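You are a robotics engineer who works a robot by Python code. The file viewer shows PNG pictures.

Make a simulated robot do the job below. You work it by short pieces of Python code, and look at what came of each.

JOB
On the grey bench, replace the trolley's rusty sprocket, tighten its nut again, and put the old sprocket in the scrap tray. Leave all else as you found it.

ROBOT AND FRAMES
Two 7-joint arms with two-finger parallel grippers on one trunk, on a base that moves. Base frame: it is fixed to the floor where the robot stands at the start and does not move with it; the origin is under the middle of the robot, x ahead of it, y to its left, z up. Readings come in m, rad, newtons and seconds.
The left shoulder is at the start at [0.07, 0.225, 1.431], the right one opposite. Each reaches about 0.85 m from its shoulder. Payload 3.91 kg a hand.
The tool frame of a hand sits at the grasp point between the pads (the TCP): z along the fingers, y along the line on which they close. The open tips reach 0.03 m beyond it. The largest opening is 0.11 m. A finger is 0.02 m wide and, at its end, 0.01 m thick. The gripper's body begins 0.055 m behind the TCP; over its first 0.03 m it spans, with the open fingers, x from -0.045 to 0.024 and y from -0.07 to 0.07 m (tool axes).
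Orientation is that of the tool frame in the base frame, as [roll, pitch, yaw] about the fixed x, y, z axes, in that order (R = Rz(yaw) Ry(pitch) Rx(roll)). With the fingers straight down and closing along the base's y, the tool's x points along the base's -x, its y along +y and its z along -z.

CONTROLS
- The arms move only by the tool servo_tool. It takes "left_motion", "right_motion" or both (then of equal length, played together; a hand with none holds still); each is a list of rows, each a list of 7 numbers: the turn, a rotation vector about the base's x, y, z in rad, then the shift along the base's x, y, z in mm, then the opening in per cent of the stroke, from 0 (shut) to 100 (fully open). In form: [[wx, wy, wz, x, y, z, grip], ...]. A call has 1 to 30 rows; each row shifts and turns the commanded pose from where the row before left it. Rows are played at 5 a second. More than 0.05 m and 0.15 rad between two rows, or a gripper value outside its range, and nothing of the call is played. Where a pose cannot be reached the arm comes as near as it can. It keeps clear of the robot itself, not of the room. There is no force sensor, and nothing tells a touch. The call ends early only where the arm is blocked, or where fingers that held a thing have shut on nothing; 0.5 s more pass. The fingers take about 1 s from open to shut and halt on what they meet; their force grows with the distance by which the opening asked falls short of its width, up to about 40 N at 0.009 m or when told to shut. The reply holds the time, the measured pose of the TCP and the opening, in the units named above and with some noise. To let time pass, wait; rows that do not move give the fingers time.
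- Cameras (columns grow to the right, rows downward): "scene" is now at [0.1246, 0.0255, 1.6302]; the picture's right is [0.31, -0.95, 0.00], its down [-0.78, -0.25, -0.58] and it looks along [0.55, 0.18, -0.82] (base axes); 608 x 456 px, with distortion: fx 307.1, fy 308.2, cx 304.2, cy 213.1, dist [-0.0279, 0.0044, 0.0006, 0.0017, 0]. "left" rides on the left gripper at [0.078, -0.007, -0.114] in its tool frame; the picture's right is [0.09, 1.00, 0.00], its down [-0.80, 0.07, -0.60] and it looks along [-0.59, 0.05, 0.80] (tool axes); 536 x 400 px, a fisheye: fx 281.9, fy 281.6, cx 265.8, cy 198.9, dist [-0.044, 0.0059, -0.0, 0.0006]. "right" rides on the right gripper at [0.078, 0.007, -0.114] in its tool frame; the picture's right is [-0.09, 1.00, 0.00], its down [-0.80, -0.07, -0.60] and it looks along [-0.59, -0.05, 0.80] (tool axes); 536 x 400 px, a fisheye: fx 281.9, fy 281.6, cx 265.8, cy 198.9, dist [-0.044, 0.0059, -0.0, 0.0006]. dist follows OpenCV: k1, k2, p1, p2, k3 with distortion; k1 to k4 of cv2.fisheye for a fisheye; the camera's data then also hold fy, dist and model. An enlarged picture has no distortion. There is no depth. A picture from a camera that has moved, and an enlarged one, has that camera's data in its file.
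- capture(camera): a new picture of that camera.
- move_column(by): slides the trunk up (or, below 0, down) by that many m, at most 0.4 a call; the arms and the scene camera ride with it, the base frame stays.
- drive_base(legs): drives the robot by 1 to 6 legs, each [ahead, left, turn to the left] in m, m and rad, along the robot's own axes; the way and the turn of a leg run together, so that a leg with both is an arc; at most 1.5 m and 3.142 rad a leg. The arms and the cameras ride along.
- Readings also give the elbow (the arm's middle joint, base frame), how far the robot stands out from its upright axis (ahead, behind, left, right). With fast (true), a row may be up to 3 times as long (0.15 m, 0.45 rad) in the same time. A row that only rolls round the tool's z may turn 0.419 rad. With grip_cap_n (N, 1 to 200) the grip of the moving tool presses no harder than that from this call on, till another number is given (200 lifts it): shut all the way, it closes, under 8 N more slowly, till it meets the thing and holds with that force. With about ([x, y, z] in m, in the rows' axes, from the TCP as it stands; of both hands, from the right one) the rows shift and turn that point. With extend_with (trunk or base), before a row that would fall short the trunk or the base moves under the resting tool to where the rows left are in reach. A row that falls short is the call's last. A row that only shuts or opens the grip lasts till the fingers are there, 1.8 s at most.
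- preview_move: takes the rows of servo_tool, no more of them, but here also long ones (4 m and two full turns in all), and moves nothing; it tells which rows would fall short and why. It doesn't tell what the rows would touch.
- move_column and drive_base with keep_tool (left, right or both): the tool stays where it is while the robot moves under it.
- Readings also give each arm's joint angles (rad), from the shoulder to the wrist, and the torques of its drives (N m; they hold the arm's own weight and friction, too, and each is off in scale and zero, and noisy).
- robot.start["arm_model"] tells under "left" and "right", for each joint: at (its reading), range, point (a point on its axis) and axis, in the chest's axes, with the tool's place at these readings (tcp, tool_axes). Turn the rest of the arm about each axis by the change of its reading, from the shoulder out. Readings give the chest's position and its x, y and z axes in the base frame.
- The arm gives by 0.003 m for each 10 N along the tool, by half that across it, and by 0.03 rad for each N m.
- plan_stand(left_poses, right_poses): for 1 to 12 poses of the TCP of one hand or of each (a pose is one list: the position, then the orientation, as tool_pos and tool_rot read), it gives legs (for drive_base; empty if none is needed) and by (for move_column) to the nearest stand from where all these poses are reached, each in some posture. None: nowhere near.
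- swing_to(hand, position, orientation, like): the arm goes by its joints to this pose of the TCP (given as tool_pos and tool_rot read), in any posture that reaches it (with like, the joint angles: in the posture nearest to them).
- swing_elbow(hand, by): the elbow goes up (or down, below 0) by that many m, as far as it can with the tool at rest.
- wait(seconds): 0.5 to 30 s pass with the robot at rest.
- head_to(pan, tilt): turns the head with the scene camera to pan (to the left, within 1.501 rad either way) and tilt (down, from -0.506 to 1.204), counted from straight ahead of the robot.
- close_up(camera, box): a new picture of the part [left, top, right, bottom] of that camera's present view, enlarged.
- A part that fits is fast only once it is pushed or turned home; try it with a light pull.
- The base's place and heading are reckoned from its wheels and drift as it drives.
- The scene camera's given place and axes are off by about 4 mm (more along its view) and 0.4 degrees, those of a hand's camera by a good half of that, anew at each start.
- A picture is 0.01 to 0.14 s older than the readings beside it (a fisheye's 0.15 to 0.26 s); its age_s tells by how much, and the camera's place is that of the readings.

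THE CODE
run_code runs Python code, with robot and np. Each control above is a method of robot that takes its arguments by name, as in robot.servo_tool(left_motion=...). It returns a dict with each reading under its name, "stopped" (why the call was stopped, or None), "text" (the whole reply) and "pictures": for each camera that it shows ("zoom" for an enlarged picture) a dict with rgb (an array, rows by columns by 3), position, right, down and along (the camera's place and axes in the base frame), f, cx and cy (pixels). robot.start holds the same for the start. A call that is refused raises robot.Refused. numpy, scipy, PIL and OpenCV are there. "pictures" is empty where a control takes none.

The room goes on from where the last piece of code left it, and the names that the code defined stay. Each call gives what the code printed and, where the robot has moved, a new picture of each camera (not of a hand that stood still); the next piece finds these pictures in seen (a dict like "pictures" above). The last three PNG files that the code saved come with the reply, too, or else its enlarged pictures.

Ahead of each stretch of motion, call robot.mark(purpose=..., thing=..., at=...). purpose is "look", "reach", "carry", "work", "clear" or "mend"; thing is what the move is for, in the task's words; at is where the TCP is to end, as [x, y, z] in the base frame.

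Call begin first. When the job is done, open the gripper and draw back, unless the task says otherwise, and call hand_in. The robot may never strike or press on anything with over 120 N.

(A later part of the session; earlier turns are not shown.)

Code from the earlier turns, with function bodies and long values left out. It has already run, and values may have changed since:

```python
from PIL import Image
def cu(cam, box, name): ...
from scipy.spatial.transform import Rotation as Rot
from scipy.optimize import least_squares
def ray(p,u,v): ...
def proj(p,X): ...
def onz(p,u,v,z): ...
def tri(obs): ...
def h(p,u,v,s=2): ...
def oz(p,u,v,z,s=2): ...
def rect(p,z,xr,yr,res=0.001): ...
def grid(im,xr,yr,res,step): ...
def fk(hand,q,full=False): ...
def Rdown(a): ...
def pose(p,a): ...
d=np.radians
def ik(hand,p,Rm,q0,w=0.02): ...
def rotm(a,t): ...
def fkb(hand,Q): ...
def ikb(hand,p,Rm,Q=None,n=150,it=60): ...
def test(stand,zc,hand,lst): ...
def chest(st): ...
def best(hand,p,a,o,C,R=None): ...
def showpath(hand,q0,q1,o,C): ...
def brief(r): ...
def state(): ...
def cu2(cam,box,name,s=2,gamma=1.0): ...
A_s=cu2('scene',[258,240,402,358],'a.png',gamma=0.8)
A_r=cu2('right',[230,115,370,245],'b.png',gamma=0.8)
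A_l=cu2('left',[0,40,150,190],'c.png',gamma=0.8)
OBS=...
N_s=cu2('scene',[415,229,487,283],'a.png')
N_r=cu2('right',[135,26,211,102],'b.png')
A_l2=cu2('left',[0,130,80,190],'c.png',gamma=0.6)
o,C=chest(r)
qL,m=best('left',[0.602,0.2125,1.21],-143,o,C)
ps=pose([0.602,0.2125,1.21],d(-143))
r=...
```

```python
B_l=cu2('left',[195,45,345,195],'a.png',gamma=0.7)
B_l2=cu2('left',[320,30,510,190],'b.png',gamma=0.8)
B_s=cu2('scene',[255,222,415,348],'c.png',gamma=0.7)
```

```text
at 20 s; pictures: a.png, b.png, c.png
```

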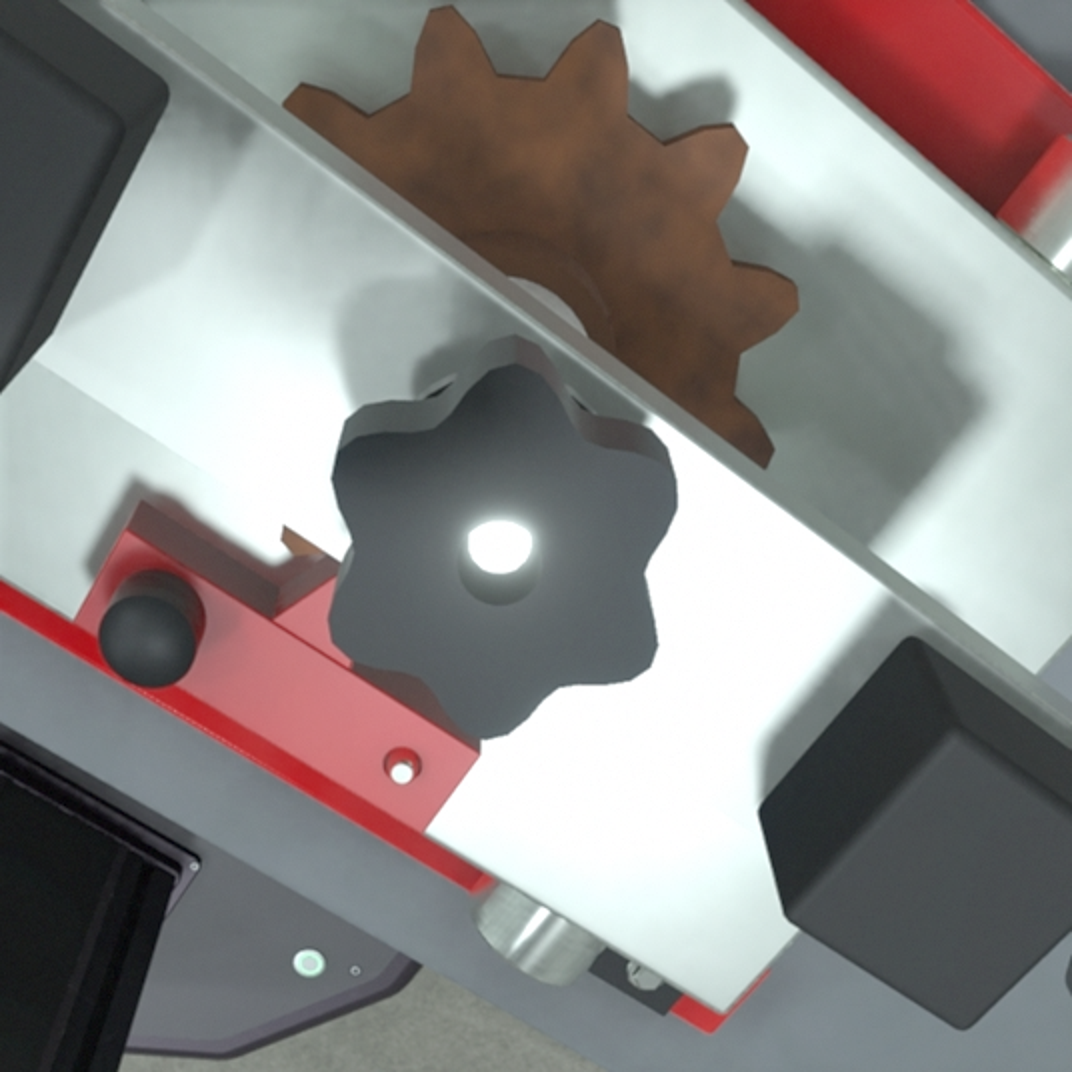

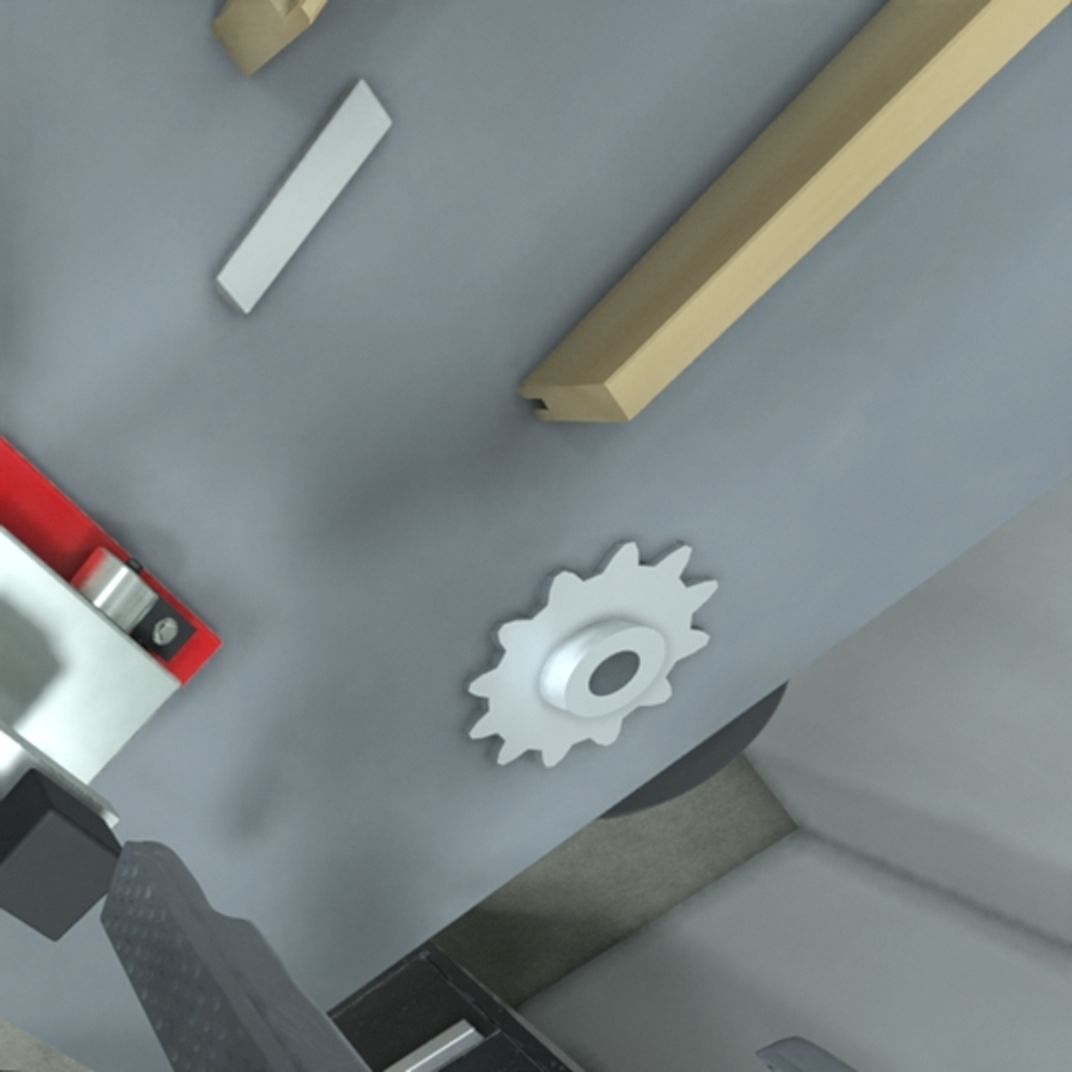

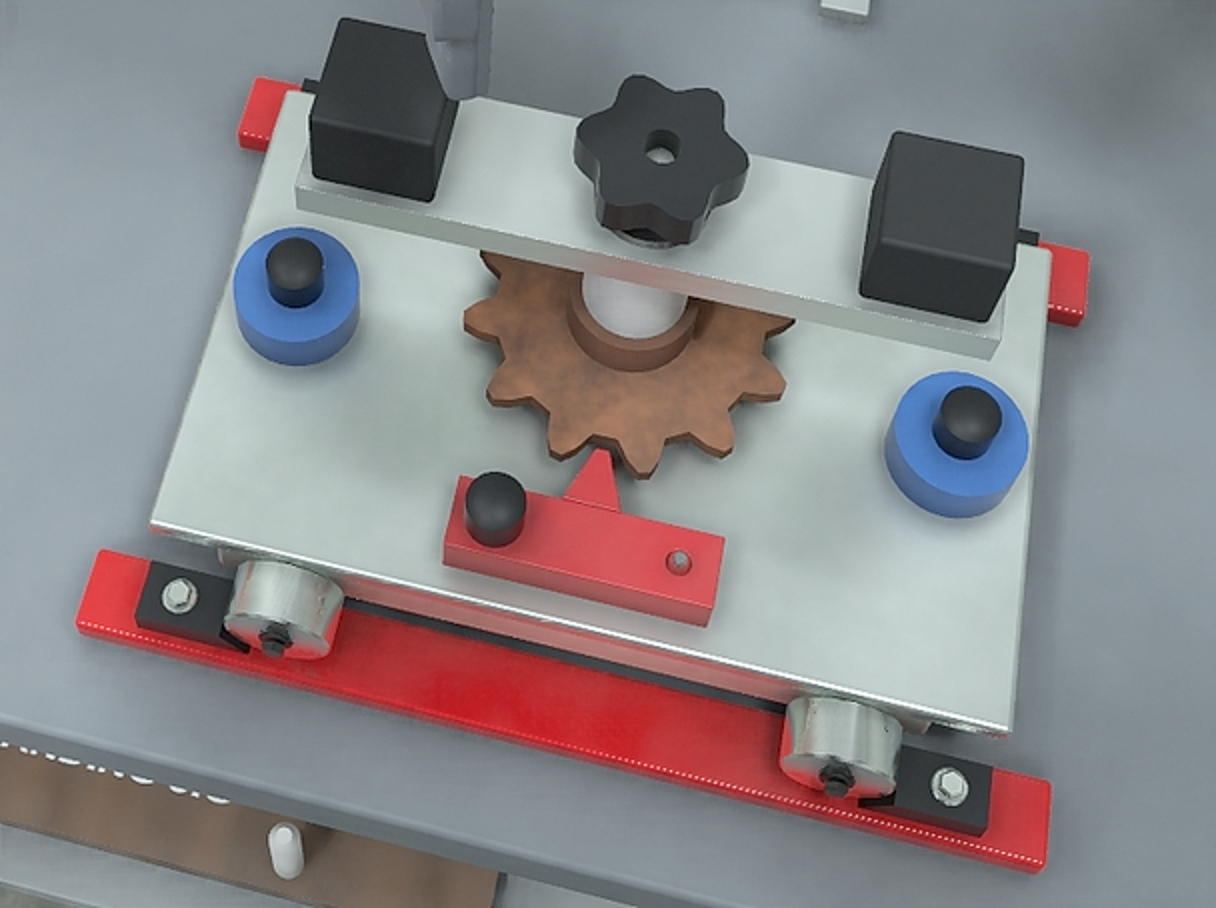

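```python
def add(n,*o): OBS.setdefault(n,[]).extend(o)
add('nut',h(B_l,499,563),h(B_s,663,146))
add('pin',h(B_l,402,772),h(B_s,681,557))
add('pawlFR',h(B_l,479,754),h(B_s,725,537))
add('pawlFL',h(B_l,127,530),h(B_s,459,476),h(A_s,489,485),h(A_l2,803,138))
add('barNRtop',h(B_l,726,1013),h(B_s,1000,339))
add('barNLtop',h(B_s,295,188))
add('newbore',h(B_l2,614,673))
add('boltFR',h(B_l2,167,631),h(A_r,144,402))
add('boltL',h(B_s,178,594)); add('boltR',h(B_s,953,786))
add('pawlNR',h(B_s,713,608)); add('pawltip',h(B_s,603,449))
CAL={c:np.zeros(6) for c in('scene','left','right')}
def corr(p,cal=None):
    c=(cal or CAL)[p['cam']]
    M=np.array([p['right'],p['down'],p['along']],float).T
    U,_,Vt=np.linalg.svd(M);M=U@Vt
    M2=M@Rot.from_rotvec(c[3:]).as_matrix()
    q=dict(p); q['position']=np.array(p['position'])+M@c[:3]; q['right'],q['down'],q['along']=M2.T
    return q
def ba(verbose=True):
    global CAL,PT
    names=[n for n in OBS if len(OBS[n])>1]; cams=list(CAL)
    x0=np.r_[np.concatenate([CAL[c] for c in cams]),np.concatenate([tri(OBS[n])[0] for n in names])]
    def f(x,rep=False):
        cal={c:x[6*i:6*i+6] for i,c in enumerate(cams)}; res=[]; out={}
        for c in cams:
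            s=1 if c=='scene' else 0.55
            res+=list(cal[c]/(s*np.array([.003,.003,.005,.005,.005,.005])))
        for i,n in enumerate(names):
            X=x[18+3*i:21+3*i]; out[n]=[]
            for p,u,v in OBS[n]:
                q=corr(p,cal); o,dd=ray(q,u,v); e=np.cross(dd,X-o); dist=np.linalg.norm(X-o)
                res+=list(e/(0.0002+0.0006*dist)); out[n].append(p['cam'][0]+'%.1f'%(1000*np.linalg.norm(e)))
        return out if rep else np.array(res)
    s=least_squares(f,x0,loss='soft_l1',f_scale=2,x_scale=0.001)
    CAL={c:s.x[6*i:6*i+6] for i,c in enumerate(cams)}; PT={n:s.x[18+3*i:21+3*i] for i,n in enumerate(names)}
    sd=np.sqrt(np.diag(np.linalg.inv(s.jac.T@s.jac)))*1000
    if verbose:
        for i,c in enumerate(cams): print(c,np.round(CAL[c]*1000,1),'+-',np.round(sd[6*i:6*i+6],1))
        out=f(s.x,True)
        for i,n in enumerate(names): print(n,PT[n],np.round(sd[18+3*i:21+3*i],1),' '.join(out[n]))
ba()
ST=r
def cur(hand):
    return np.array(ST[hand+'_tool_pos']), Rot.from_euler('xyz',ST[hand+'_tool_rot'])
def ang(hand):
    x=cur(hand)[1].as_matrix()[:,0]; return np.degrees(np.arctan2(-x[1],-x[0]))
GR={'left':100.,'right':100.}
AN={'left':-143.,'right':96.5}
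def rows(hand,wps):
    """wps: (position, angle in deg (unwrapped), opening in per cent, largest step in m)"""
    p,R=cur(hand); a=AN[hand]+((ang(hand)-AN[hand]+180)%360-180); g=GR[hand]; out=[]
    tilt=(Rdown(d(a))*R.inv()).as_rotvec(); first=np.linalg.norm(tilt)>0.005
    for P,A,G,step in wps:
        P=np.array(P,float); n=int(max(1,np.ceil(np.linalg.norm(P-p)/step-1e-6),np.ceil(abs(d(A-a))/0.145)))
        for i in range(n):
            w=np.array([0,0,d(A-a)/n])
            if first: w=(Rot.from_rotvec(w)*Rot.from_rotvec(tilt)).as_rotvec(); first=False
            out.append([*map(float,w),*map(float,(P-p)/n*1000),float(g+(G-g)*(i+1)/n)])
        p,a,g=P,A,G
    return out
def play(left=None,right=None,**kw):
    global ST
    m={}
    if left and right:
        n=max(len(left),len(right))
        left=left+[[0]*6+[left[-1][6]]]*(n-len(left)); right=right+[[0]*6+[right[-1][6]]]*(n-len(right))
    if left: m['left']=left
    if right: m['right']=right
    n=len(next(iter(m.values())))
    for i in range(0,n,30):
        r=robot.servo_tool(**{k+'_motion':v[i:i+30] for k,v in m.items()},**kw); ST=r
        for k,v in m.items(): GR[k]=v[i:i+30][-1][6]; AN[k]+=np.degrees(sum(x[2] for x in v[i:i+30]))
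        if r['stopped']: print('STOPPED',r['stopped']); break
    for k in m: show(k)
    return r
def show(k):
    print(k,'t',ST['time_s'],ST[k+'_tool_pos'],'rot',ST[k+'_tool_rot'],'a %.1f'%ang(k),'w',ST[k+'_gripper_width'],'\n   q',ST[k+'_joint angles'],'tq',ST[k+'_joint torques'],'chest z',ST['chest position'][2])
AX=PT['nut'][:2].copy()
robot.mark(purpose='reach', thing='nut', at=[*AX,1.066])
r=play(left=rows('left',[([*AX,1.066],-323,55,0.04)]))
print(r['text'])
```

```text
scene [ 0.4  1.  -3.   1.3 -2.4 -2.6] +- [1.5 1.7 2.7 2.3 2.2 2.2]
left [ 1.1 -0.8  1.6 -0.2  1.   1.9] +- [0.9 1.1 1.4 1.8 1.6 1.8]
right [ 1.2  1.5 -0.1  0.2 -0.1 -2. ] +- [1.2 1.5 2.  2.5 2.2 2.3]
nut [0.6033 0.2135 1.0201] [0.6 0.7 1.9] s0.2 l0.3 l0.1 s0.6
boltL [0.4832 0.317  0.8747] [0.5 0.6 2.4] s0.2 l0.1 s0.2
boltR [0.5133 0.0832 0.8757] [0.7 1.1 2.3] s0.1 r0.0 s0.0
pin [0.5327 0.1763 0.9207] [0.5 0.8 2. ] s0.3 r0.4 l0.3 l0.5 s0.3
pawlNR [0.5234 0.1637 0.9164] [0.6 0.9 2.1] s0.7 r0.3 l0.3 s0.0
pawlFR [0.5447 0.1662 0.9164] [0.5 0.9 2. ] s0.3 r0.4 l0.7 l0.3 s0.2
pawltip [0.5577 0.2076 0.9155] [0.6 0.8 2.2] s0.1 r0.3 s0.4
barNRtop [0.5946 0.1137 0.9919] [0.7 1.1 1.9] s1.0 r1.1 l1.7 l32.5 s0.5
barNLtop [0.5686 0.3091 0.9923] [0.6 0.6 2. ] s0.3 l0.0 s0.3
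plateFR [0.6831 0.0939 0.8995] [1.  1.2 2.4] s0.3 r0.1
plateNR [0.5268 0.074  0.8986] [0.7 1.2 2.1] s0.9 r0.3 l0.3
newbore [ 0.8228 -0.0635  0.873 ] [1.7 1.8 2.5] s1.1 r0.0 l0.5 l0.3
pawlFL [0.5345 0.2444 0.916 ] [0.4 0.6 2.1] l0.4 s0.8 s0.3 l0.1
boltFR [0.6943 0.1068 0.8758] [1.  1.1 2.3] l0.2 r0.2
left t 25.1 [0.6036, 0.2144, 1.0631] rot [3.135, -0.004, -2.497] a 36.9 w 0.06 
   q [2.201, 0.065, -2.337, 1.836, -0.742, 0.443, -2.477] tq [15.86, 4.48, 5.45, -3.1, -0.06, -0.01, 0.17] chest z 1.3405
time_s: 25.1
left_tool_pos: [0.6036, 0.2144, 1.0631]
left_tool_rot: [3.135, -0.004, -2.497]
left_gripper_width: 0.06
left_joint angles: [2.201, 0.065, -2.337, 1.836, -0.742, 0.443, -2.477]
left_joint torques: [15.86, 4.48, 5.45, -3.1, -0.06, -0.01, 0.17]
left_elbow: [0.4638, 0.407, 1.5078]
right_tool_pos: [0.6669, -0.0494, 1.1011]
right_tool_rot: [3.14, 0.004, -1.458]
right_gripper_width: 0.11
right_joint angles: [2.103, 0.845, -2.183, 1.873, -1.276, 0.267, 0.962]
right_joint torques: [13.72, -2.48, 7.93, -1.72, -0.05, 0.06, -0.08]
right_elbow: [0.4787, -0.2613, 1.439]
left joints allow a turn about the tool's z of: [0.698, -5.76]
trunk travel left (down, up): [-0.836, 0.104]
robot x, y, heading: [0.1742, 0.1458, 0.122]
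stands out: [0.54, 0.265, 0.299, 0.52]
chest position: [0.1772, 0.1425, 1.3405]
chest axes: [[0.993, 0.1178, -0.0043], [-0.1178, 0.993, 0.0012], [0.0044, -0.0007, 1.0]]
head pan, tilt: [0.251, 0.949]
at 25 s; pictures: scene, left
```

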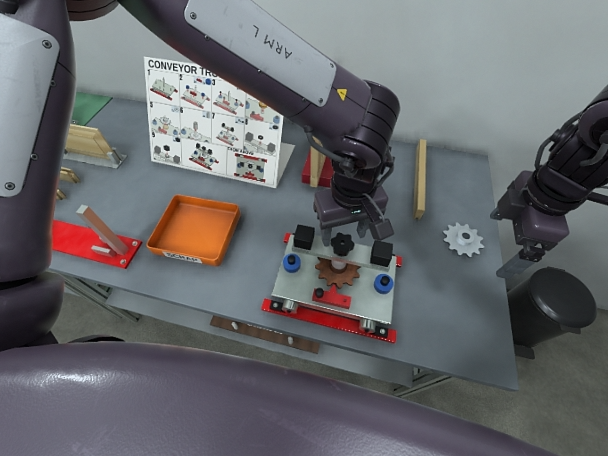

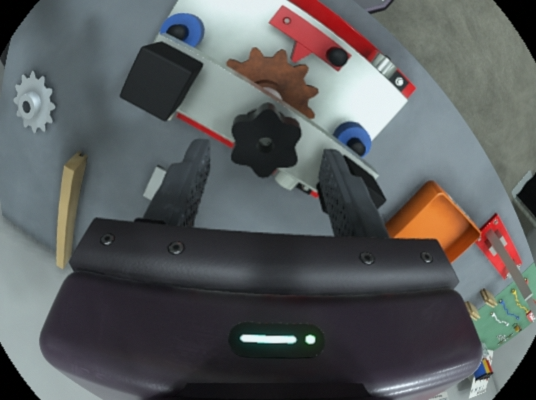

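```python
OBS['barNRtop']=[o for o in OBS['barNRtop'] if o[0] is not B_l and o[0] is not A_l]
C_l=cu2('left',[215,0,395,180],'a.png',gamma=0.6)
C_l2=cu2('left',[170,80,360,240],'b.png',gamma=0.6)
C_s=cu2('scene',[298,205,398,280],'c.png',gamma=0.6)
```

```text
at 25 s; pictures: a.png, b.png, c.png
```

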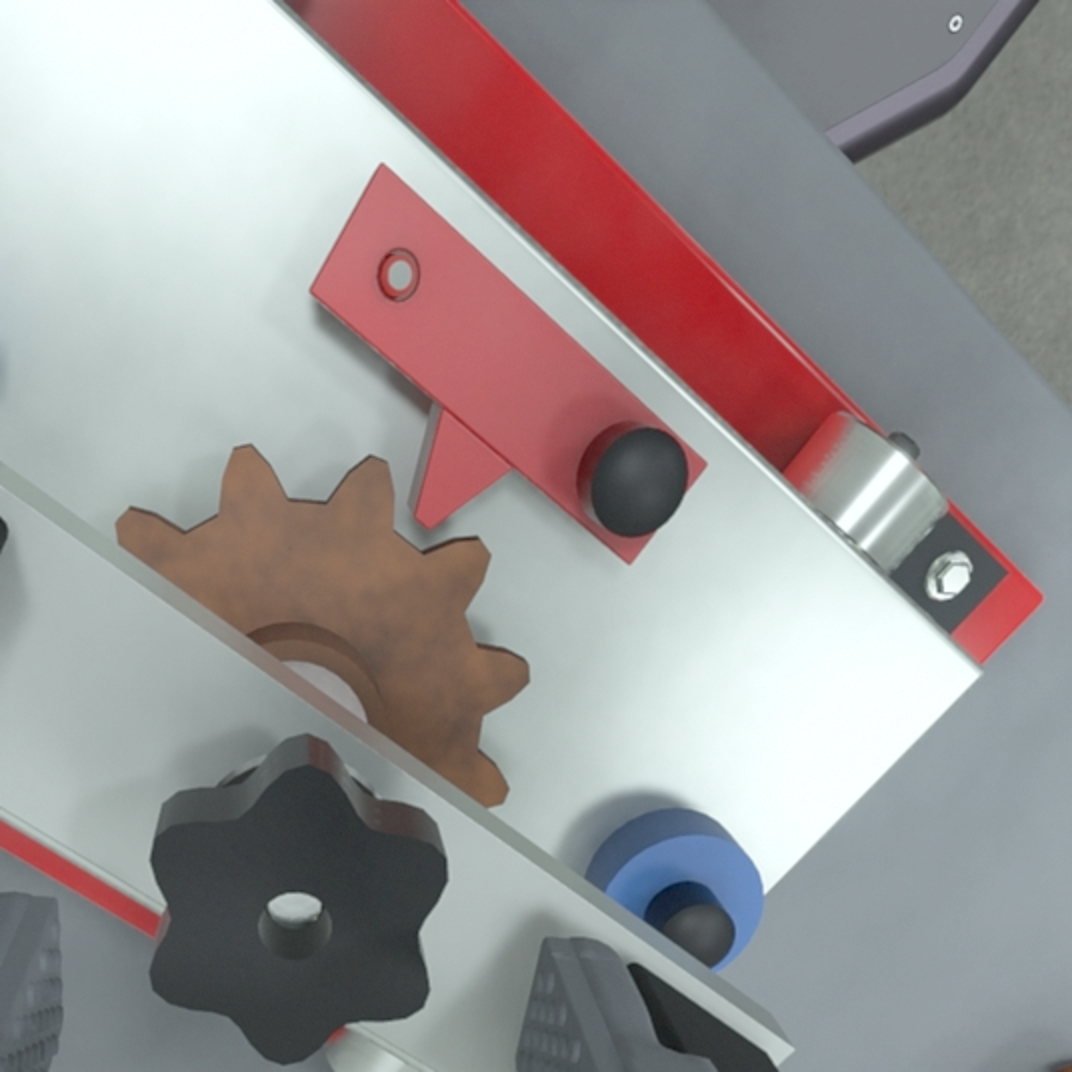

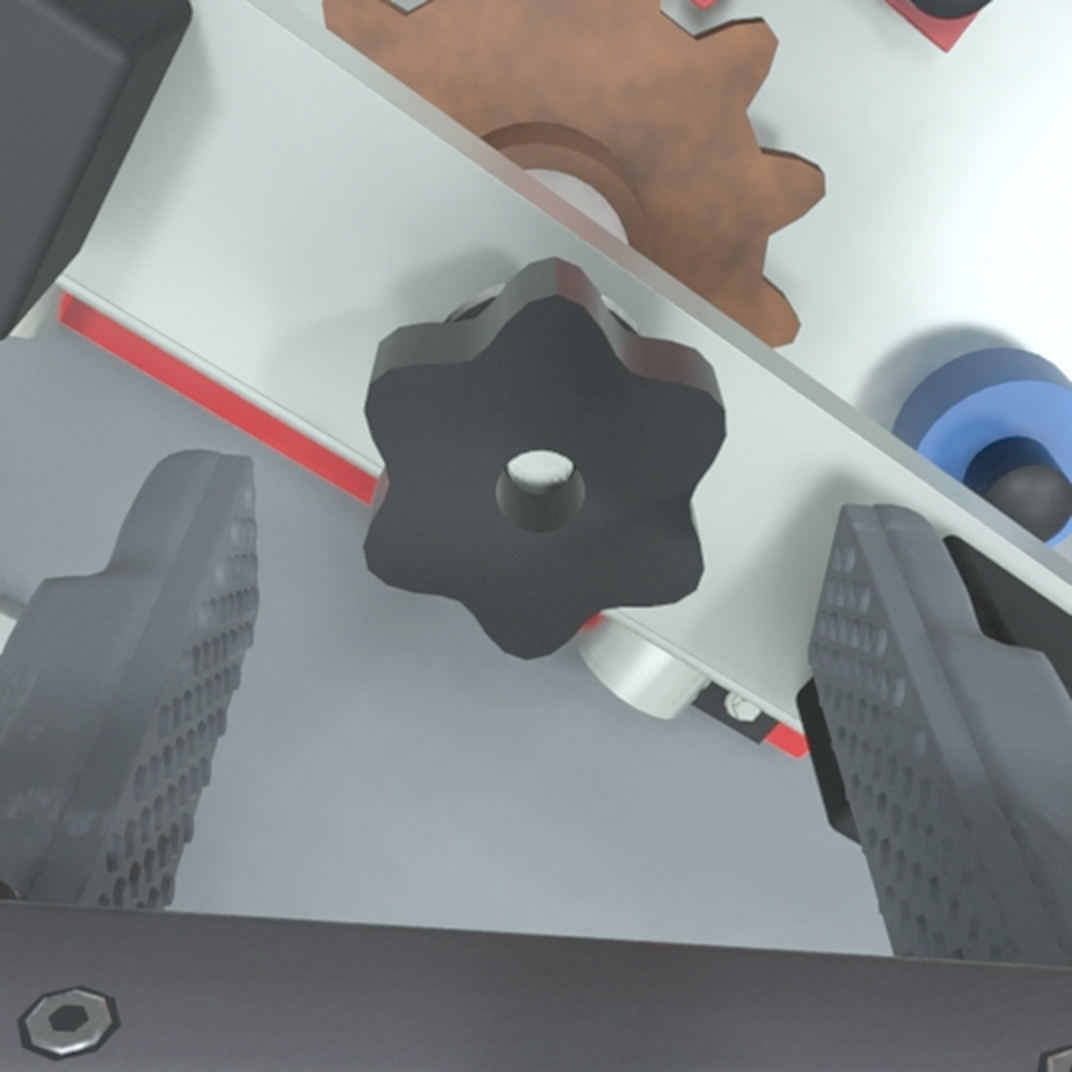

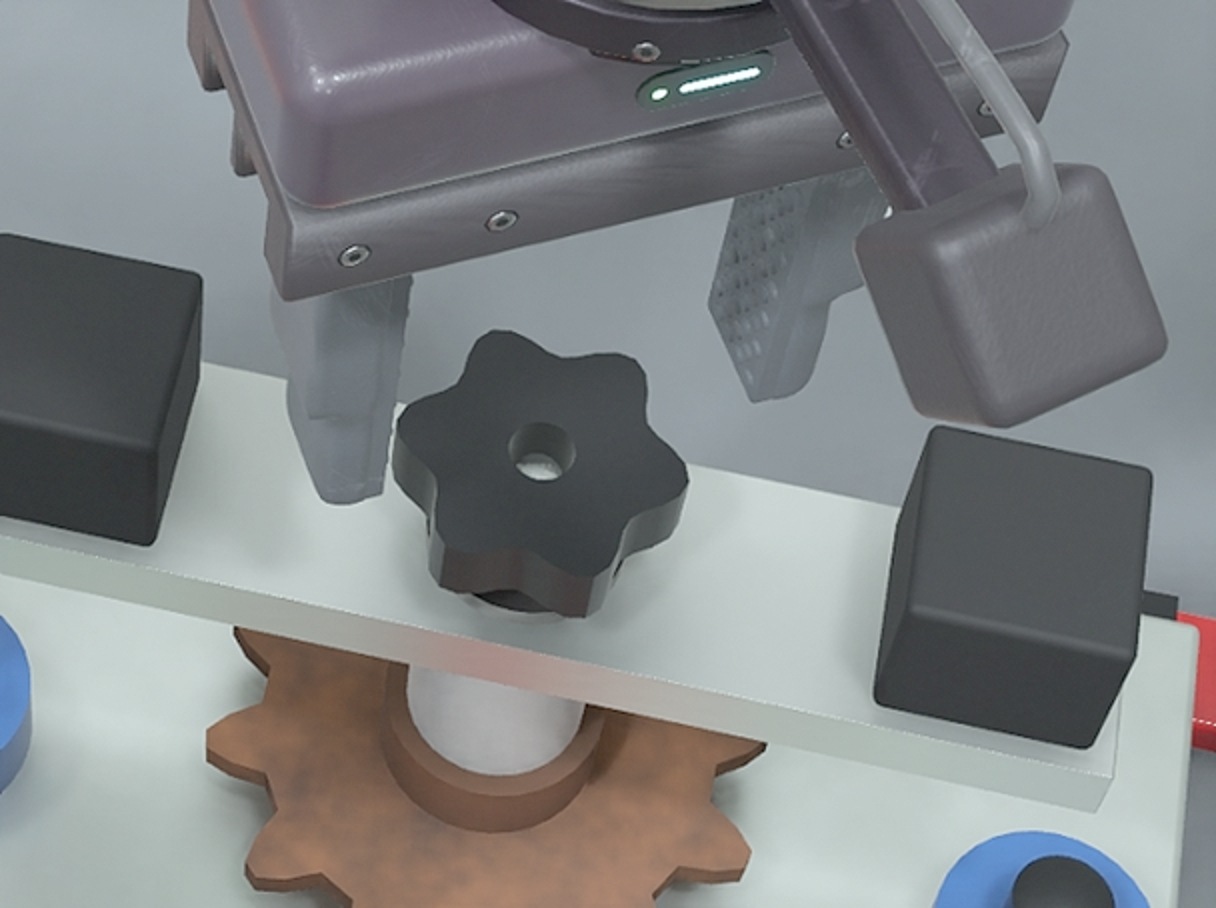

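```python
add('nut',h(C_l,295,926),h(C_l2,540,491),h(C_s,542,452))
add('pin',h(C_l,399,275)); add('pawlNR',h(C_l,383,163)); add('pawlFR',h(C_l,310,291)); add('pawlFL',h(C_l,631,564)); add('pawltip',h(C_l,422,524)); add('boltL',h(C_l,955,578)); add('barNLtop',h(C_l,794,1048))
add('pawlNL',h(C_l,708,465),h(B_s,443,542),h(A_s,473,553))
add('barNRtop',h(C_s,1114,775))
ba()
def tool_of(p):
    hand=p['cam']; s=1 if hand=='left' else -1
    return None
def totool(hand,X):
    P,R=cur(hand); return R.inv().apply(np.array(X)-P)
def onplane(p,u,v,hand,axis,val):
    o,dd=ray(*h(corr(p),u,v)); P,R=cur(hand); o=R.inv().apply(o-P); dd=R.inv().apply(dd)
    return o+dd*(val-o[axis])/dd[axis]
for uv in [(251,457),(258,600),(205,600),(165,905)]: print(uv,onplane(C_l2,*uv,'left',1,-0.03))
for uv in [(843,505),(808,655),(920,690)]: print(uv,onplane(C_l2,*uv,'left',1,0.03))
for uv in [(165,458),(105,572),(45,580),(0,655),(925,515),(985,636),(1042,652)]: print(uv,onplane(C_l2,*uv,'left',0,0.008))
def ct(*o): return tri([h(corr(p),u,v) for p,u,v in o])
X,e=ct((C_l2,251,457),(C_s,757,401));print(totool('left',X),e)
X,e=ct((C_l2,843,505),(C_s,383,494));print(totool('left',X),e)
def ozc(p,u,v,z): return oz(corr(p),u,v,z)
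zn=PT['nut'][2]
for uv in [(556,295),(724,412),(698,590),(527,659),(368,565),(368,395),(692,497),(385,470)]:
    l=ozc(C_l2,*uv,zn)-PT['nut']; print(uv,np.linalg.norm(l),np.degrees(np.arctan2(l[1],l[0])))
print('lobe bottom', ct((C_l2,556,257),(C_s,587,617)), 'top', ct((C_l2,556,295),(C_s,595,577)))
print('nut in tool',totool('left',PT['nut']))
```

```text
scene [ 0.5  0.7 -2.9  1.2 -2.2  2. ] +- [1.3 1.5 2.1 2.  2.  1.6]
left [ 0.   0.8  2.8  1.9 -1.6  5.5] +- [0.3 1.  1.4 1.8 0.9 0.8]
right [ 1.9  1.   1.5 -2.3  1.8  1.7] +- [1.2 1.3 1.8 2.5 2.3 2. ]
nut [0.6019 0.2137 1.0214] [0.2 0.2 1.7] s0.4 l0.5 l0.2 s0.1 l0.1 l0.1 s0.3
boltL [0.4826 0.3174 0.8777] [0.4 0.4 1.8] s0.2 l0.4 s0.2 l0.3
boltR [0.512  0.0841 0.877 ] [0.5 0.5 2. ] s0.1 r0.0 s0.1
pin [0.5316 0.1769 0.9223] [0.3 0.2 1.8] s0.3 r0.1 l0.1 l0.2 s0.1 l0.1
pawlNR [0.5224 0.1643 0.9179] [0.3 0.3 1.8] s0.6 r0.2 l0.2 s0.1 l0.1
pawlFR [0.5435 0.1668 0.9179] [0.2 0.3 1.8] s0.4 r0.3 l0.4 l0.2 s0.2 l0.1
pawltip [0.5565 0.2082 0.9169] [0.3 0.4 2. ] s0.3 r0.5 s0.5 l0.3
barNRtop [0.5941 0.1132 0.9923] [0.4 0.5 1.8] s0.1 r0.0 s0.3 s0.2
barNLtop [0.5687 0.3088 0.9929] [0.3 0.3 1.7] s0.5 l0.3 s0.6 l0.3
plateFR [0.6813 0.0941 0.9008] [0.6 0.7 2.2] s0.2 r0.1
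plateNR [0.5256 0.0749 0.9001] [0.5 0.5 1.8] s0.7 r0.3 l0.2
newbore [ 0.8191 -0.0628  0.8746] [0.9 1.1 2.2] s0.8 r0.2 l0.4 l0.2
pawlFL [0.5336 0.2449 0.9182] [0.3 0.2 1.8] l0.4 s0.5 s0.2 l0.3 l0.2
boltFR [0.692  0.1072 0.8769] [0.5 0.5 2.1] l0.0 r0.0
pawlNL [0.5125 0.2426 0.9179] [0.4 0.4 2.1] l0.1 s0.5 s0.4
(251, 457) [ 0.0141 -0.03    0.0186]
(258, 600) [-0.0027 -0.03    0.0191]
(205, 600) [ 0.012  -0.03   -0.0065]
(165, 905) [-0.0037 -0.03   -0.0286]
(843, 505) [0.0144 0.03   0.017 ]
(808, 655) [-0.0038  0.03    0.0173]
(920, 690) [ 0.0151  0.03   -0.018 ]
(165, 458) [ 0.008  -0.0414  0.0297]
(105, 572) [ 0.008  -0.0416  0.0041]
(45, 580) [ 0.008  -0.0465  0.0018]
(0, 655) [ 0.008  -0.0467 -0.0113]
(925, 515) [0.008  0.0429 0.0296]
(985, 636) [0.008  0.043  0.0037]
(1042, 652) [0.008  0.048  0.0014]
[ 0.0088 -0.032   0.0297] [0.1, 0.1]
[0.0114 0.0318 0.0238] [0.2, 0.2]
(556, 295) 0.023566099598942507 -142.58196256555462
(724, 412) 0.023485455854483212 156.6053261571355
(698, 590) 0.02400328277971414 97.27125068636515
(527, 659) 0.02368779913470203 37.404798355178514
(368, 565) 0.02350936258011313 -23.730883697356052
(368, 395) 0.023197804145437022 -79.87929957128922
(692, 497) 0.018272192478716153 129.1145055434449
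(385, 470) 0.018654717248948592 -57.17742968059779
lobe bottom (array([0.5827, 0.1992, 1.0085]), [0.2, 0.2]) top (array([0.5832, 0.1994, 1.0209]), [0.1, 0.1])
nut in tool [0.0016 0.0002 0.0417]
at 25 s; pictures: none, as the robot has not moved
```

```python
for i in range(5):
    r_=robot.capture(camera='left'); p=r_['pictures']['left']; print(p['position'],p['along'],p['right'])
print(r_['text'])
print(C_l['position'],C_l2['position'])
print(robot.preview_move(left_motion=[[0,0,0,0,0,-28,55]]+[[0,0,0.4,0,0,0,55]]*13)['text'])
```

```text
[0.5459 0.1621 1.179 ] [ 0.4372  0.4008 -0.8051] [-0.6683  0.7439  0.0074]
[0.5459 0.1621 1.179 ] [ 0.4372  0.4008 -0.8051] [-0.6683  0.7439  0.0074]
[0.5459 0.1621 1.179 ] [ 0.4372  0.4008 -0.8051] [-0.6683  0.7439  0.0074]
[0.5459 0.1621 1.179 ] [ 0.4372  0.4008 -0.8051] [-0.6683  0.7439  0.0074]
[0.5459 0.1621 1.179 ] [ 0.4372  0.4008 -0.8051] [-0.6683  0.7439  0.0074]
taken
[0.5459 0.1621 1.179 ] [0.5459 0.1621 1.179 ]
every row is in reach
at 25 s; pictures: scene
```

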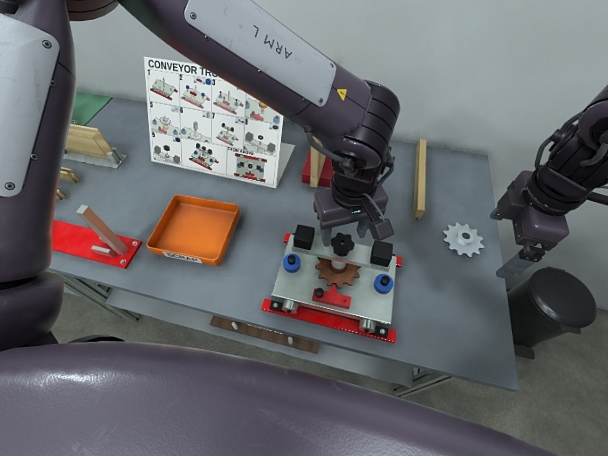

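```python
def camintool(hand,st=None):
    st=st or ST; p=st['pictures'].get(hand) or robot.capture(camera=hand)['pictures'][hand]
    P=np.array(st[hand+'_tool_pos']);R=Rot.from_euler('xyz',st[hand+'_tool_rot'])
    return R.inv().apply(p['position']-P),R.inv().apply(p['along']),R.inv().apply(p['right'])
print(camintool('left',robot.start));print(camintool('right',robot.start));print(camintool('left'))
TILT=0.012
def rows(hand,wps,tiltfix=None):
    p,R=cur(hand); a=AN[hand]+((ang(hand)-AN[hand]+180)%360-180); g=GR[hand]; out=[]
    tilt=(Rdown(d(a))*R.inv()).as_rotvec(); first=np.linalg.norm(tilt)>TILT if tiltfix is None else tiltfix
    for P,A,G,step in wps:
        if A is None: A=a
        if G is None: G=g
        P=np.array(P,float); n=int(max(1,np.ceil(np.linalg.norm(P-p)/step-1e-6),np.ceil(abs(d(A-a))/0.145)))
        for i in range(n):
            w=np.array([0,0,d(A-a)/n])
            if first: w=(Rot.from_rotvec(w)*Rot.from_rotvec(tilt)).as_rotvec(); first=False
            out.append([*map(float,w),*map(float,(P-p)/n*1000),float(g+(G-g)*(i+1)/n)])
        p,a,g=P,A,G
    return out
AX=PT['nut'][:2].copy()
robot.mark(purpose='reach', thing='nut', at=[*AX,1.035])
r=play(left=rows('left',[([*AX,1.035],None,52,0.01)]))
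print(camintool('left'))
D_l=cu2('left',[170,80,360,240],'b.png',gamma=0.6)
```

```text
(array([ 0.078 , -0.0065, -0.1141]), array([-0.5938,  0.0541,  0.8027]), array([ 0.0904,  0.9958, -0.0002]))
(array([ 0.0764,  0.0056, -0.1152]), array([-0.5934, -0.0521,  0.8032]), array([-0.0895,  0.9959, -0.0016]))
(array([ 0.078 , -0.0064, -0.1156]), array([-0.5935,  0.0524,  0.8031]), array([ 0.0872,  0.9962, -0.0005]))
left t 27.1 [0.603, 0.2153, 1.0366] rot [3.137, 0.001, -2.498] a 36.9 w 0.0572 
   q [2.136, 0.045, -2.365, 1.82, -0.719, 0.38, -2.477] tq [15.17, 4.19, 4.98, -3.34, 0.0, 0.02, 0.06] chest z 1.3405
(array([ 0.0787, -0.0077, -0.1138]), array([-0.5902,  0.0515,  0.8057]), array([0.0889, 0.996 , 0.0015]))
at 27 s; pictures: scene, left, b.png
```

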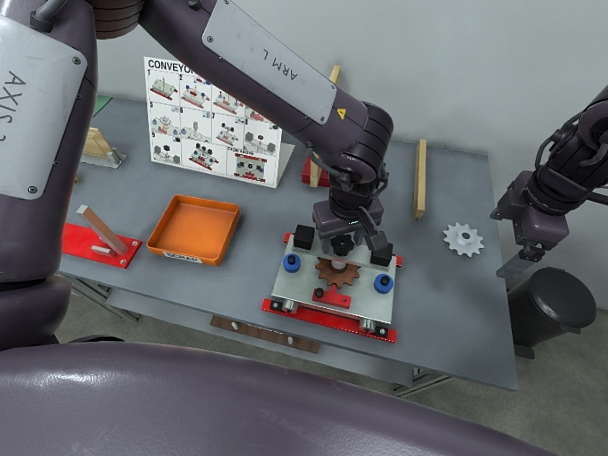

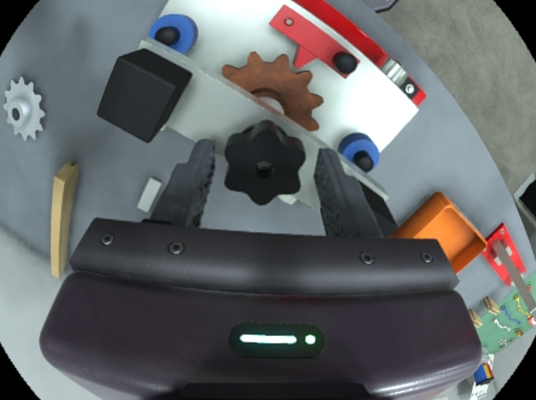

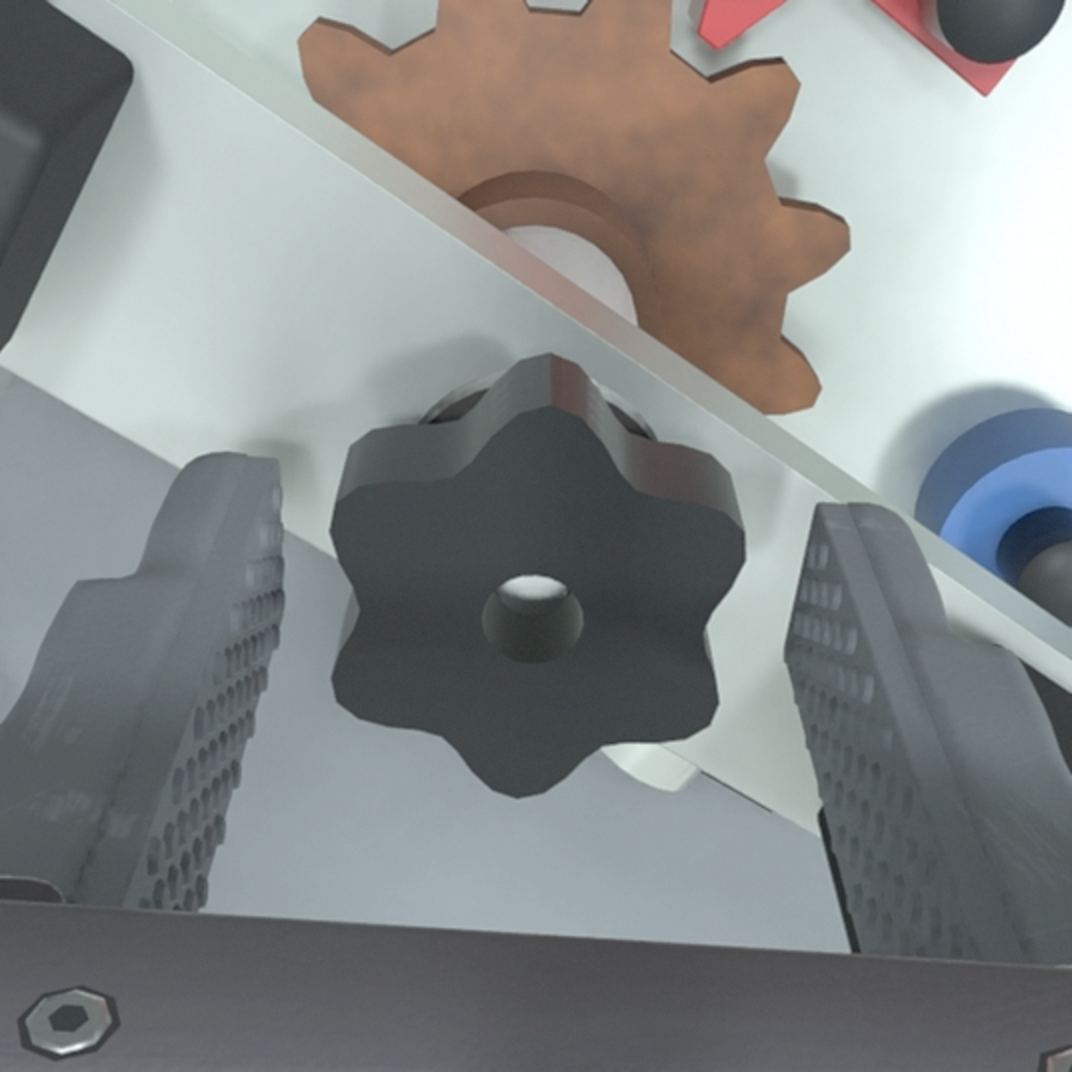

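```python
def toolpose(p,hand):
    s=1 if hand=='left' else -1
    al=np.array([-0.5928,s*0.0528,0.8036]);al/=np.linalg.norm(al); ri=np.array([s*0.0888,0.996,0]); ri-=al*(ri@al); ri/=np.linalg.norm(ri)
    Mt=np.array([ri,np.cross(al,ri),al]).T
    M=np.array([p['right'],p['down'],p['along']],float).T
    R=Rot.from_matrix(M@Mt.T)
    return np.array(p['position'])-R.apply([0.0779,-s*0.0067,-0.1143]),R
_c={}
def cur(hand):
    key=(hand,id(ST),ST['time_s'])
    if key not in _c: _c[key]=toolpose(robot.capture(camera=hand)['pictures'][hand],hand)
    return _c[key][0].copy(),_c[key][1]
def show(k):
    P,R=cur(k)
    print(k,'t',ST['time_s'],'P',P,'zaxis',R.as_matrix()[:2,2],'a %.1f (%.0f)'%(ang(k),AN[k]),'w',ST[k+'_gripper_width'],'read',ST[k+'_tool_pos'],'\n   q',ST[k+'_joint angles'],'tq',ST[k+'_joint torques'],'chest z',ST['chest position'][2])
for p in (B_l,C_l,D_l):
    P,R=toolpose(p,'left'); print(P,R.as_matrix()[:2,2])
add('nut',h(D_l,533,618)); add('pawlFL',h(D_l,986,97))
ba()
show('left'); print(totool('left',PT['nut']))
```

```text
[0.6002 0.2122 1.1201] [-0.0024 -0.0044]
[0.6034 0.2146 1.0645] [-0.0069  0.0038]
[0.6028 0.2136 1.0358] [-0.0036  0.0009]
scene [ 0.7  0.8 -3.2  1.3 -2.4  2. ] +- [1.3 1.5 2.1 2.  2.  1.6]
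left [ 0.3  0.9  2.7  2.1 -1.9  5.3] +- [0.3 1.  1.4 1.8 0.9 0.8]
right [ 1.9  1.1  1.2 -2.5  1.9  1.5] +- [1.2 1.3 1.8 2.5 2.3 2. ]
nut [0.602  0.2136 1.0214] [0.2 0.2 1.7] s0.4 l0.5 l0.2 s0.2 l0.3 l0.3 s0.3 l1.1
boltL [0.4825 0.3174 0.8779] [0.4 0.4 1.8] s0.2 l0.4 s0.2 l0.3
boltR [0.512  0.0841 0.8772] [0.5 0.5 2. ] s0.1 r0.0 s0.1
pin [0.5316 0.1769 0.9224] [0.3 0.2 1.8] s0.3 r0.2 l0.1 l0.3 s0.1 l0.1
pawlNR [0.5223 0.1643 0.9181] [0.3 0.3 1.8] s0.6 r0.2 l0.2 s0.2 l0.2
pawlFR [0.5435 0.1668 0.918 ] [0.2 0.3 1.8] s0.4 r0.3 l0.4 l0.1 s0.2 l0.1
pawltip [0.5565 0.2082 0.9172] [0.3 0.4 2. ] s0.4 r0.6 s0.5 l0.3
barNRtop [0.5941 0.1131 0.9925] [0.4 0.5 1.8] s0.1 r0.0 s0.3 s0.2
barNLtop [0.5686 0.3088 0.9931] [0.3 0.3 1.7] s0.5 l0.3 s0.5 l0.2
plateFR [0.6813 0.0941 0.901 ] [0.6 0.7 2.2] s0.2 r0.1
plateNR [0.5256 0.0748 0.9003] [0.5 0.5 1.8] s0.7 r0.3 l0.2
newbore [ 0.8192 -0.0628  0.8747] [0.9 1.1 2.2] s0.8 r0.2 l0.6 l0.2
pawlFL [0.5338 0.2447 0.9179] [0.2 0.2 1.8] l0.2 s0.7 s0.5 l0.2 l0.7 l1.1
boltFR [0.6921 0.1072 0.8771] [0.5 0.5 2.1] l0.0 r0.0
pawlNL [0.5124 0.2426 0.9183] [0.4 0.4 2.1] l0.0 s0.4 s0.4
left t 27.1 P [0.6028 0.2136 1.0358] zaxis [-0.0036  0.0009] a 36.9 (-323) w 0.0572 read [0.603, 0.2153, 1.0366] 
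   q [2.136, 0.045, -2.365, 1.82, -0.719, 0.38, -2.477] tq [15.17, 4.19, 4.98, -3.34, 0.0, 0.02, 0.06] chest z 1.3405
[0.0006 0.0004 0.0144]
at 27 s; pictures: none, as the robot has not moved
```

```python
def grip(g): return [[0,0,0,0,0,0,float(g)]]
def roll(deg,g,step=0.4,dz=0.):
    n=int(np.ceil(abs(d(deg))/step)); return [[0,0,float(d(deg)/n),0,0,float(dz/n),float(g)]]*n
robot.mark(purpose='work', thing='nut', at=[*AX,1.036])
r=play(left=grip(0))
r=play(left=roll(60,0,0.13,0.4))
E_l=cu2('left',[170,80,360,240],'a.png',gamma=0.6)
E_s=cu2('scene',[275,205,405,305],'b.png',gamma=0.6,s=1)
```

```text
left t 28.2 P [0.6025 0.2129 1.0364] zaxis [-0.0025 -0.0006] a 36.9 (-323) w 0.0396 read [0.6029, 0.2137, 1.036] 
   q [2.136, 0.045, -2.363, 1.819, -0.719, 0.382, -2.477] tq [14.85, 3.16, 3.96, -2.12, -0.6, 0.07, 0.21] chest z 1.3405
left t 30.3 P [0.6037 0.2129 1.0365] zaxis [-0.0015 -0.0021] a 96.7 (-263) w 0.0396 read [0.6029, 0.2137, 1.0363] 
   q [1.974, 0.171, -2.164, 1.787, -0.983, 0.279, -1.564] tq [15.51, 3.46, 6.21, -1.84, -0.83, 0.16, 0.14] chest z 1.3411
at 30 s; pictures: scene, left, a.png, b.png
```

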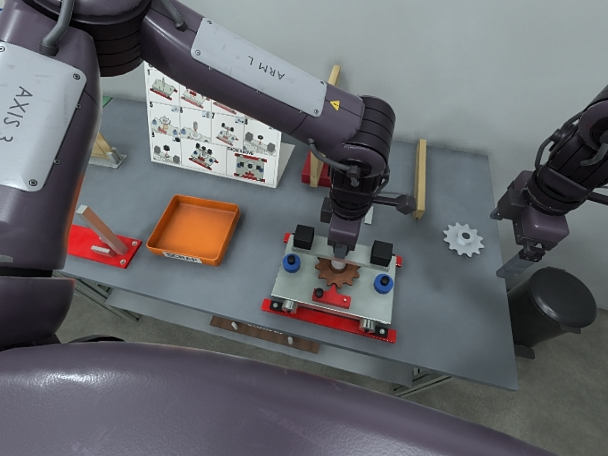

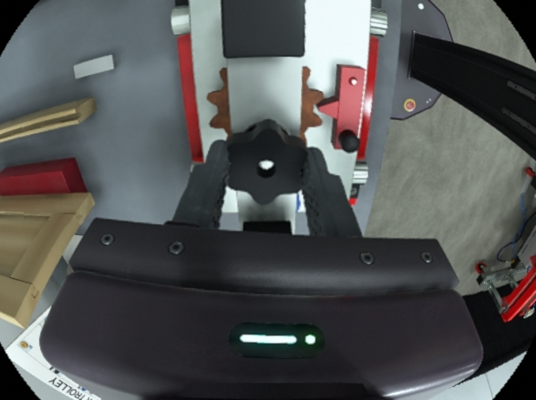

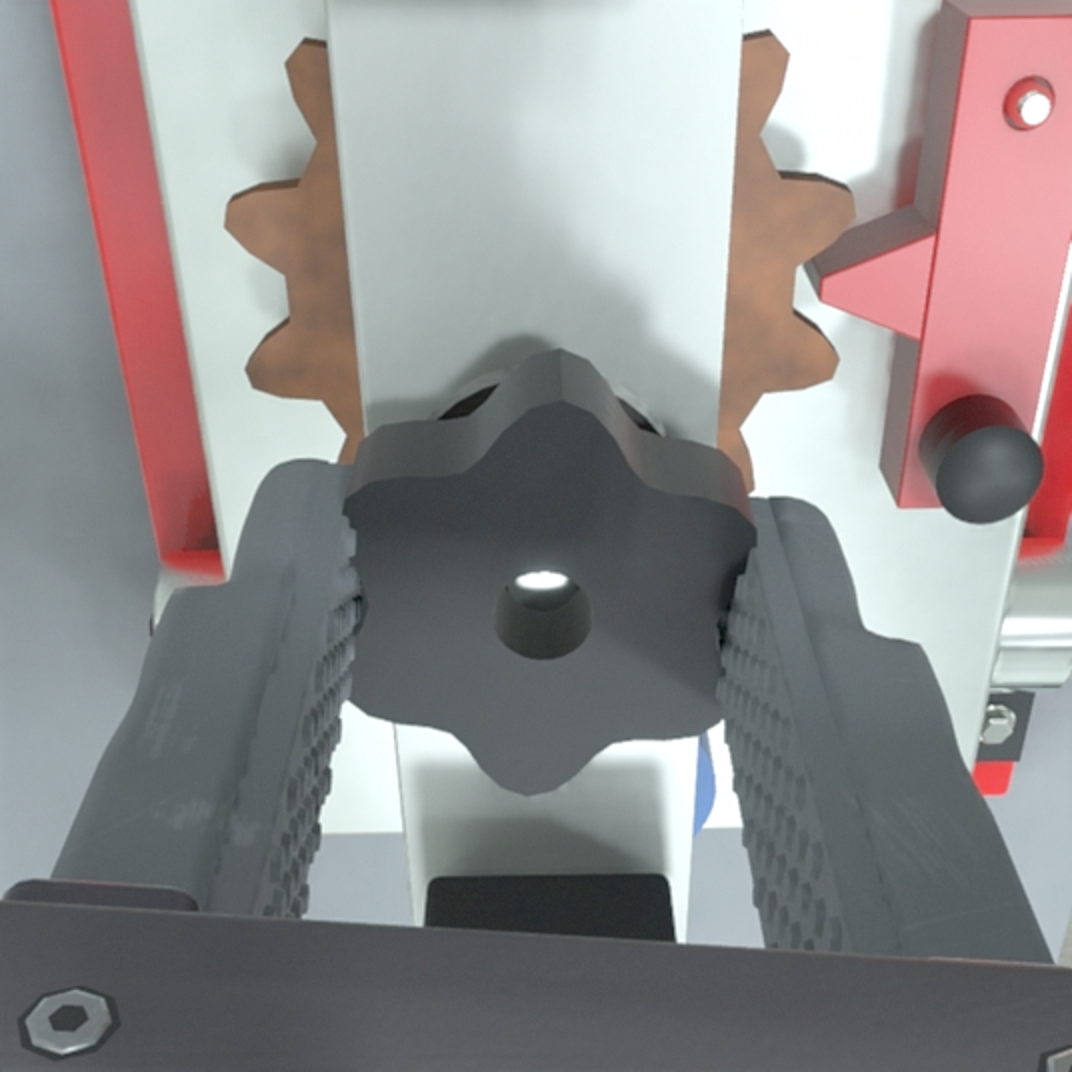

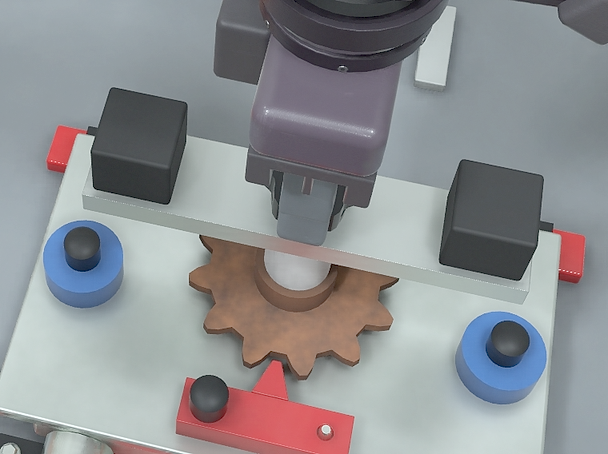

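```python
robot.mark(purpose='work', thing='nut', at=[*AX,1.038])
try:
    r=play(left=roll(240,0,0.36,1.2)); DZOK=True
except robot.Refused as e:
    print(e); DZOK=False
    r=play(left=roll(116,0,0.36)+roll(8,0,0.36,1.2)+roll(116,0,0.36))
F_l=cu2('left',[170,80,360,240],'a.png',gamma=0.6)
F_s=cu2('scene',[298,205,398,280],'b.png',gamma=0.6)
print(r['text'])
```

```text
left t 33.2 P [0.603  0.2125 1.0378] zaxis [-0.0016  0.0033] a -23.3 (-23) w 0.0396 read [0.6033, 0.2132, 1.0374] 
   q [1.745, 0.271, -1.894, 1.735, -1.272, 0.119, 2.503] tq [15.7, 2.29, 6.52, -0.87, -0.48, 0.29, 0.05] chest z 1.3409
time_s: 33.2
left_tool_pos: [0.6033, 0.2132, 1.0374]
left_tool_rot: [3.141, -0.003, 2.735]
left_gripper_width: 0.0396
left_joint angles: [1.745, 0.271, -1.894, 1.735, -1.272, 0.119, 2.503]
left_joint torques: [15.7, 2.29, 6.52, -0.87, -0.48, 0.29, 0.05]
left_elbow: [0.4973, 0.4696, 1.383]
right_tool_pos: [0.6667, -0.0495, 1.1013]
right_tool_rot: [-3.141, 0.004, -1.458]
right_gripper_width: 0.11
right_joint angles: [2.105, 0.846, -2.183, 1.874, -1.278, 0.269, 0.963]
right_joint torques: [13.41, -2.41, 7.7, -1.98, 0.04, 0.04, -0.14]
right_elbow: [0.4787, -0.2613, 1.439]
left joints allow a turn about the tool's z of: [5.934, -0.524]
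trunk travel left (down, up): [-0.836, 0.104]
robot x, y, heading: [0.1742, 0.1458, 0.122]
stands out: [0.54, 0.265, 0.349, 0.52]
chest position: [0.1784, 0.1418, 1.3409]
chest axes: [[0.993, 0.1178, -0.0043], [-0.1178, 0.993, 0.0014], [0.0045, -0.0009, 1.0]]
head pan, tilt: [0.251, 0.949]
at 33 s; pictures: scene, left, a.png, b.png
```

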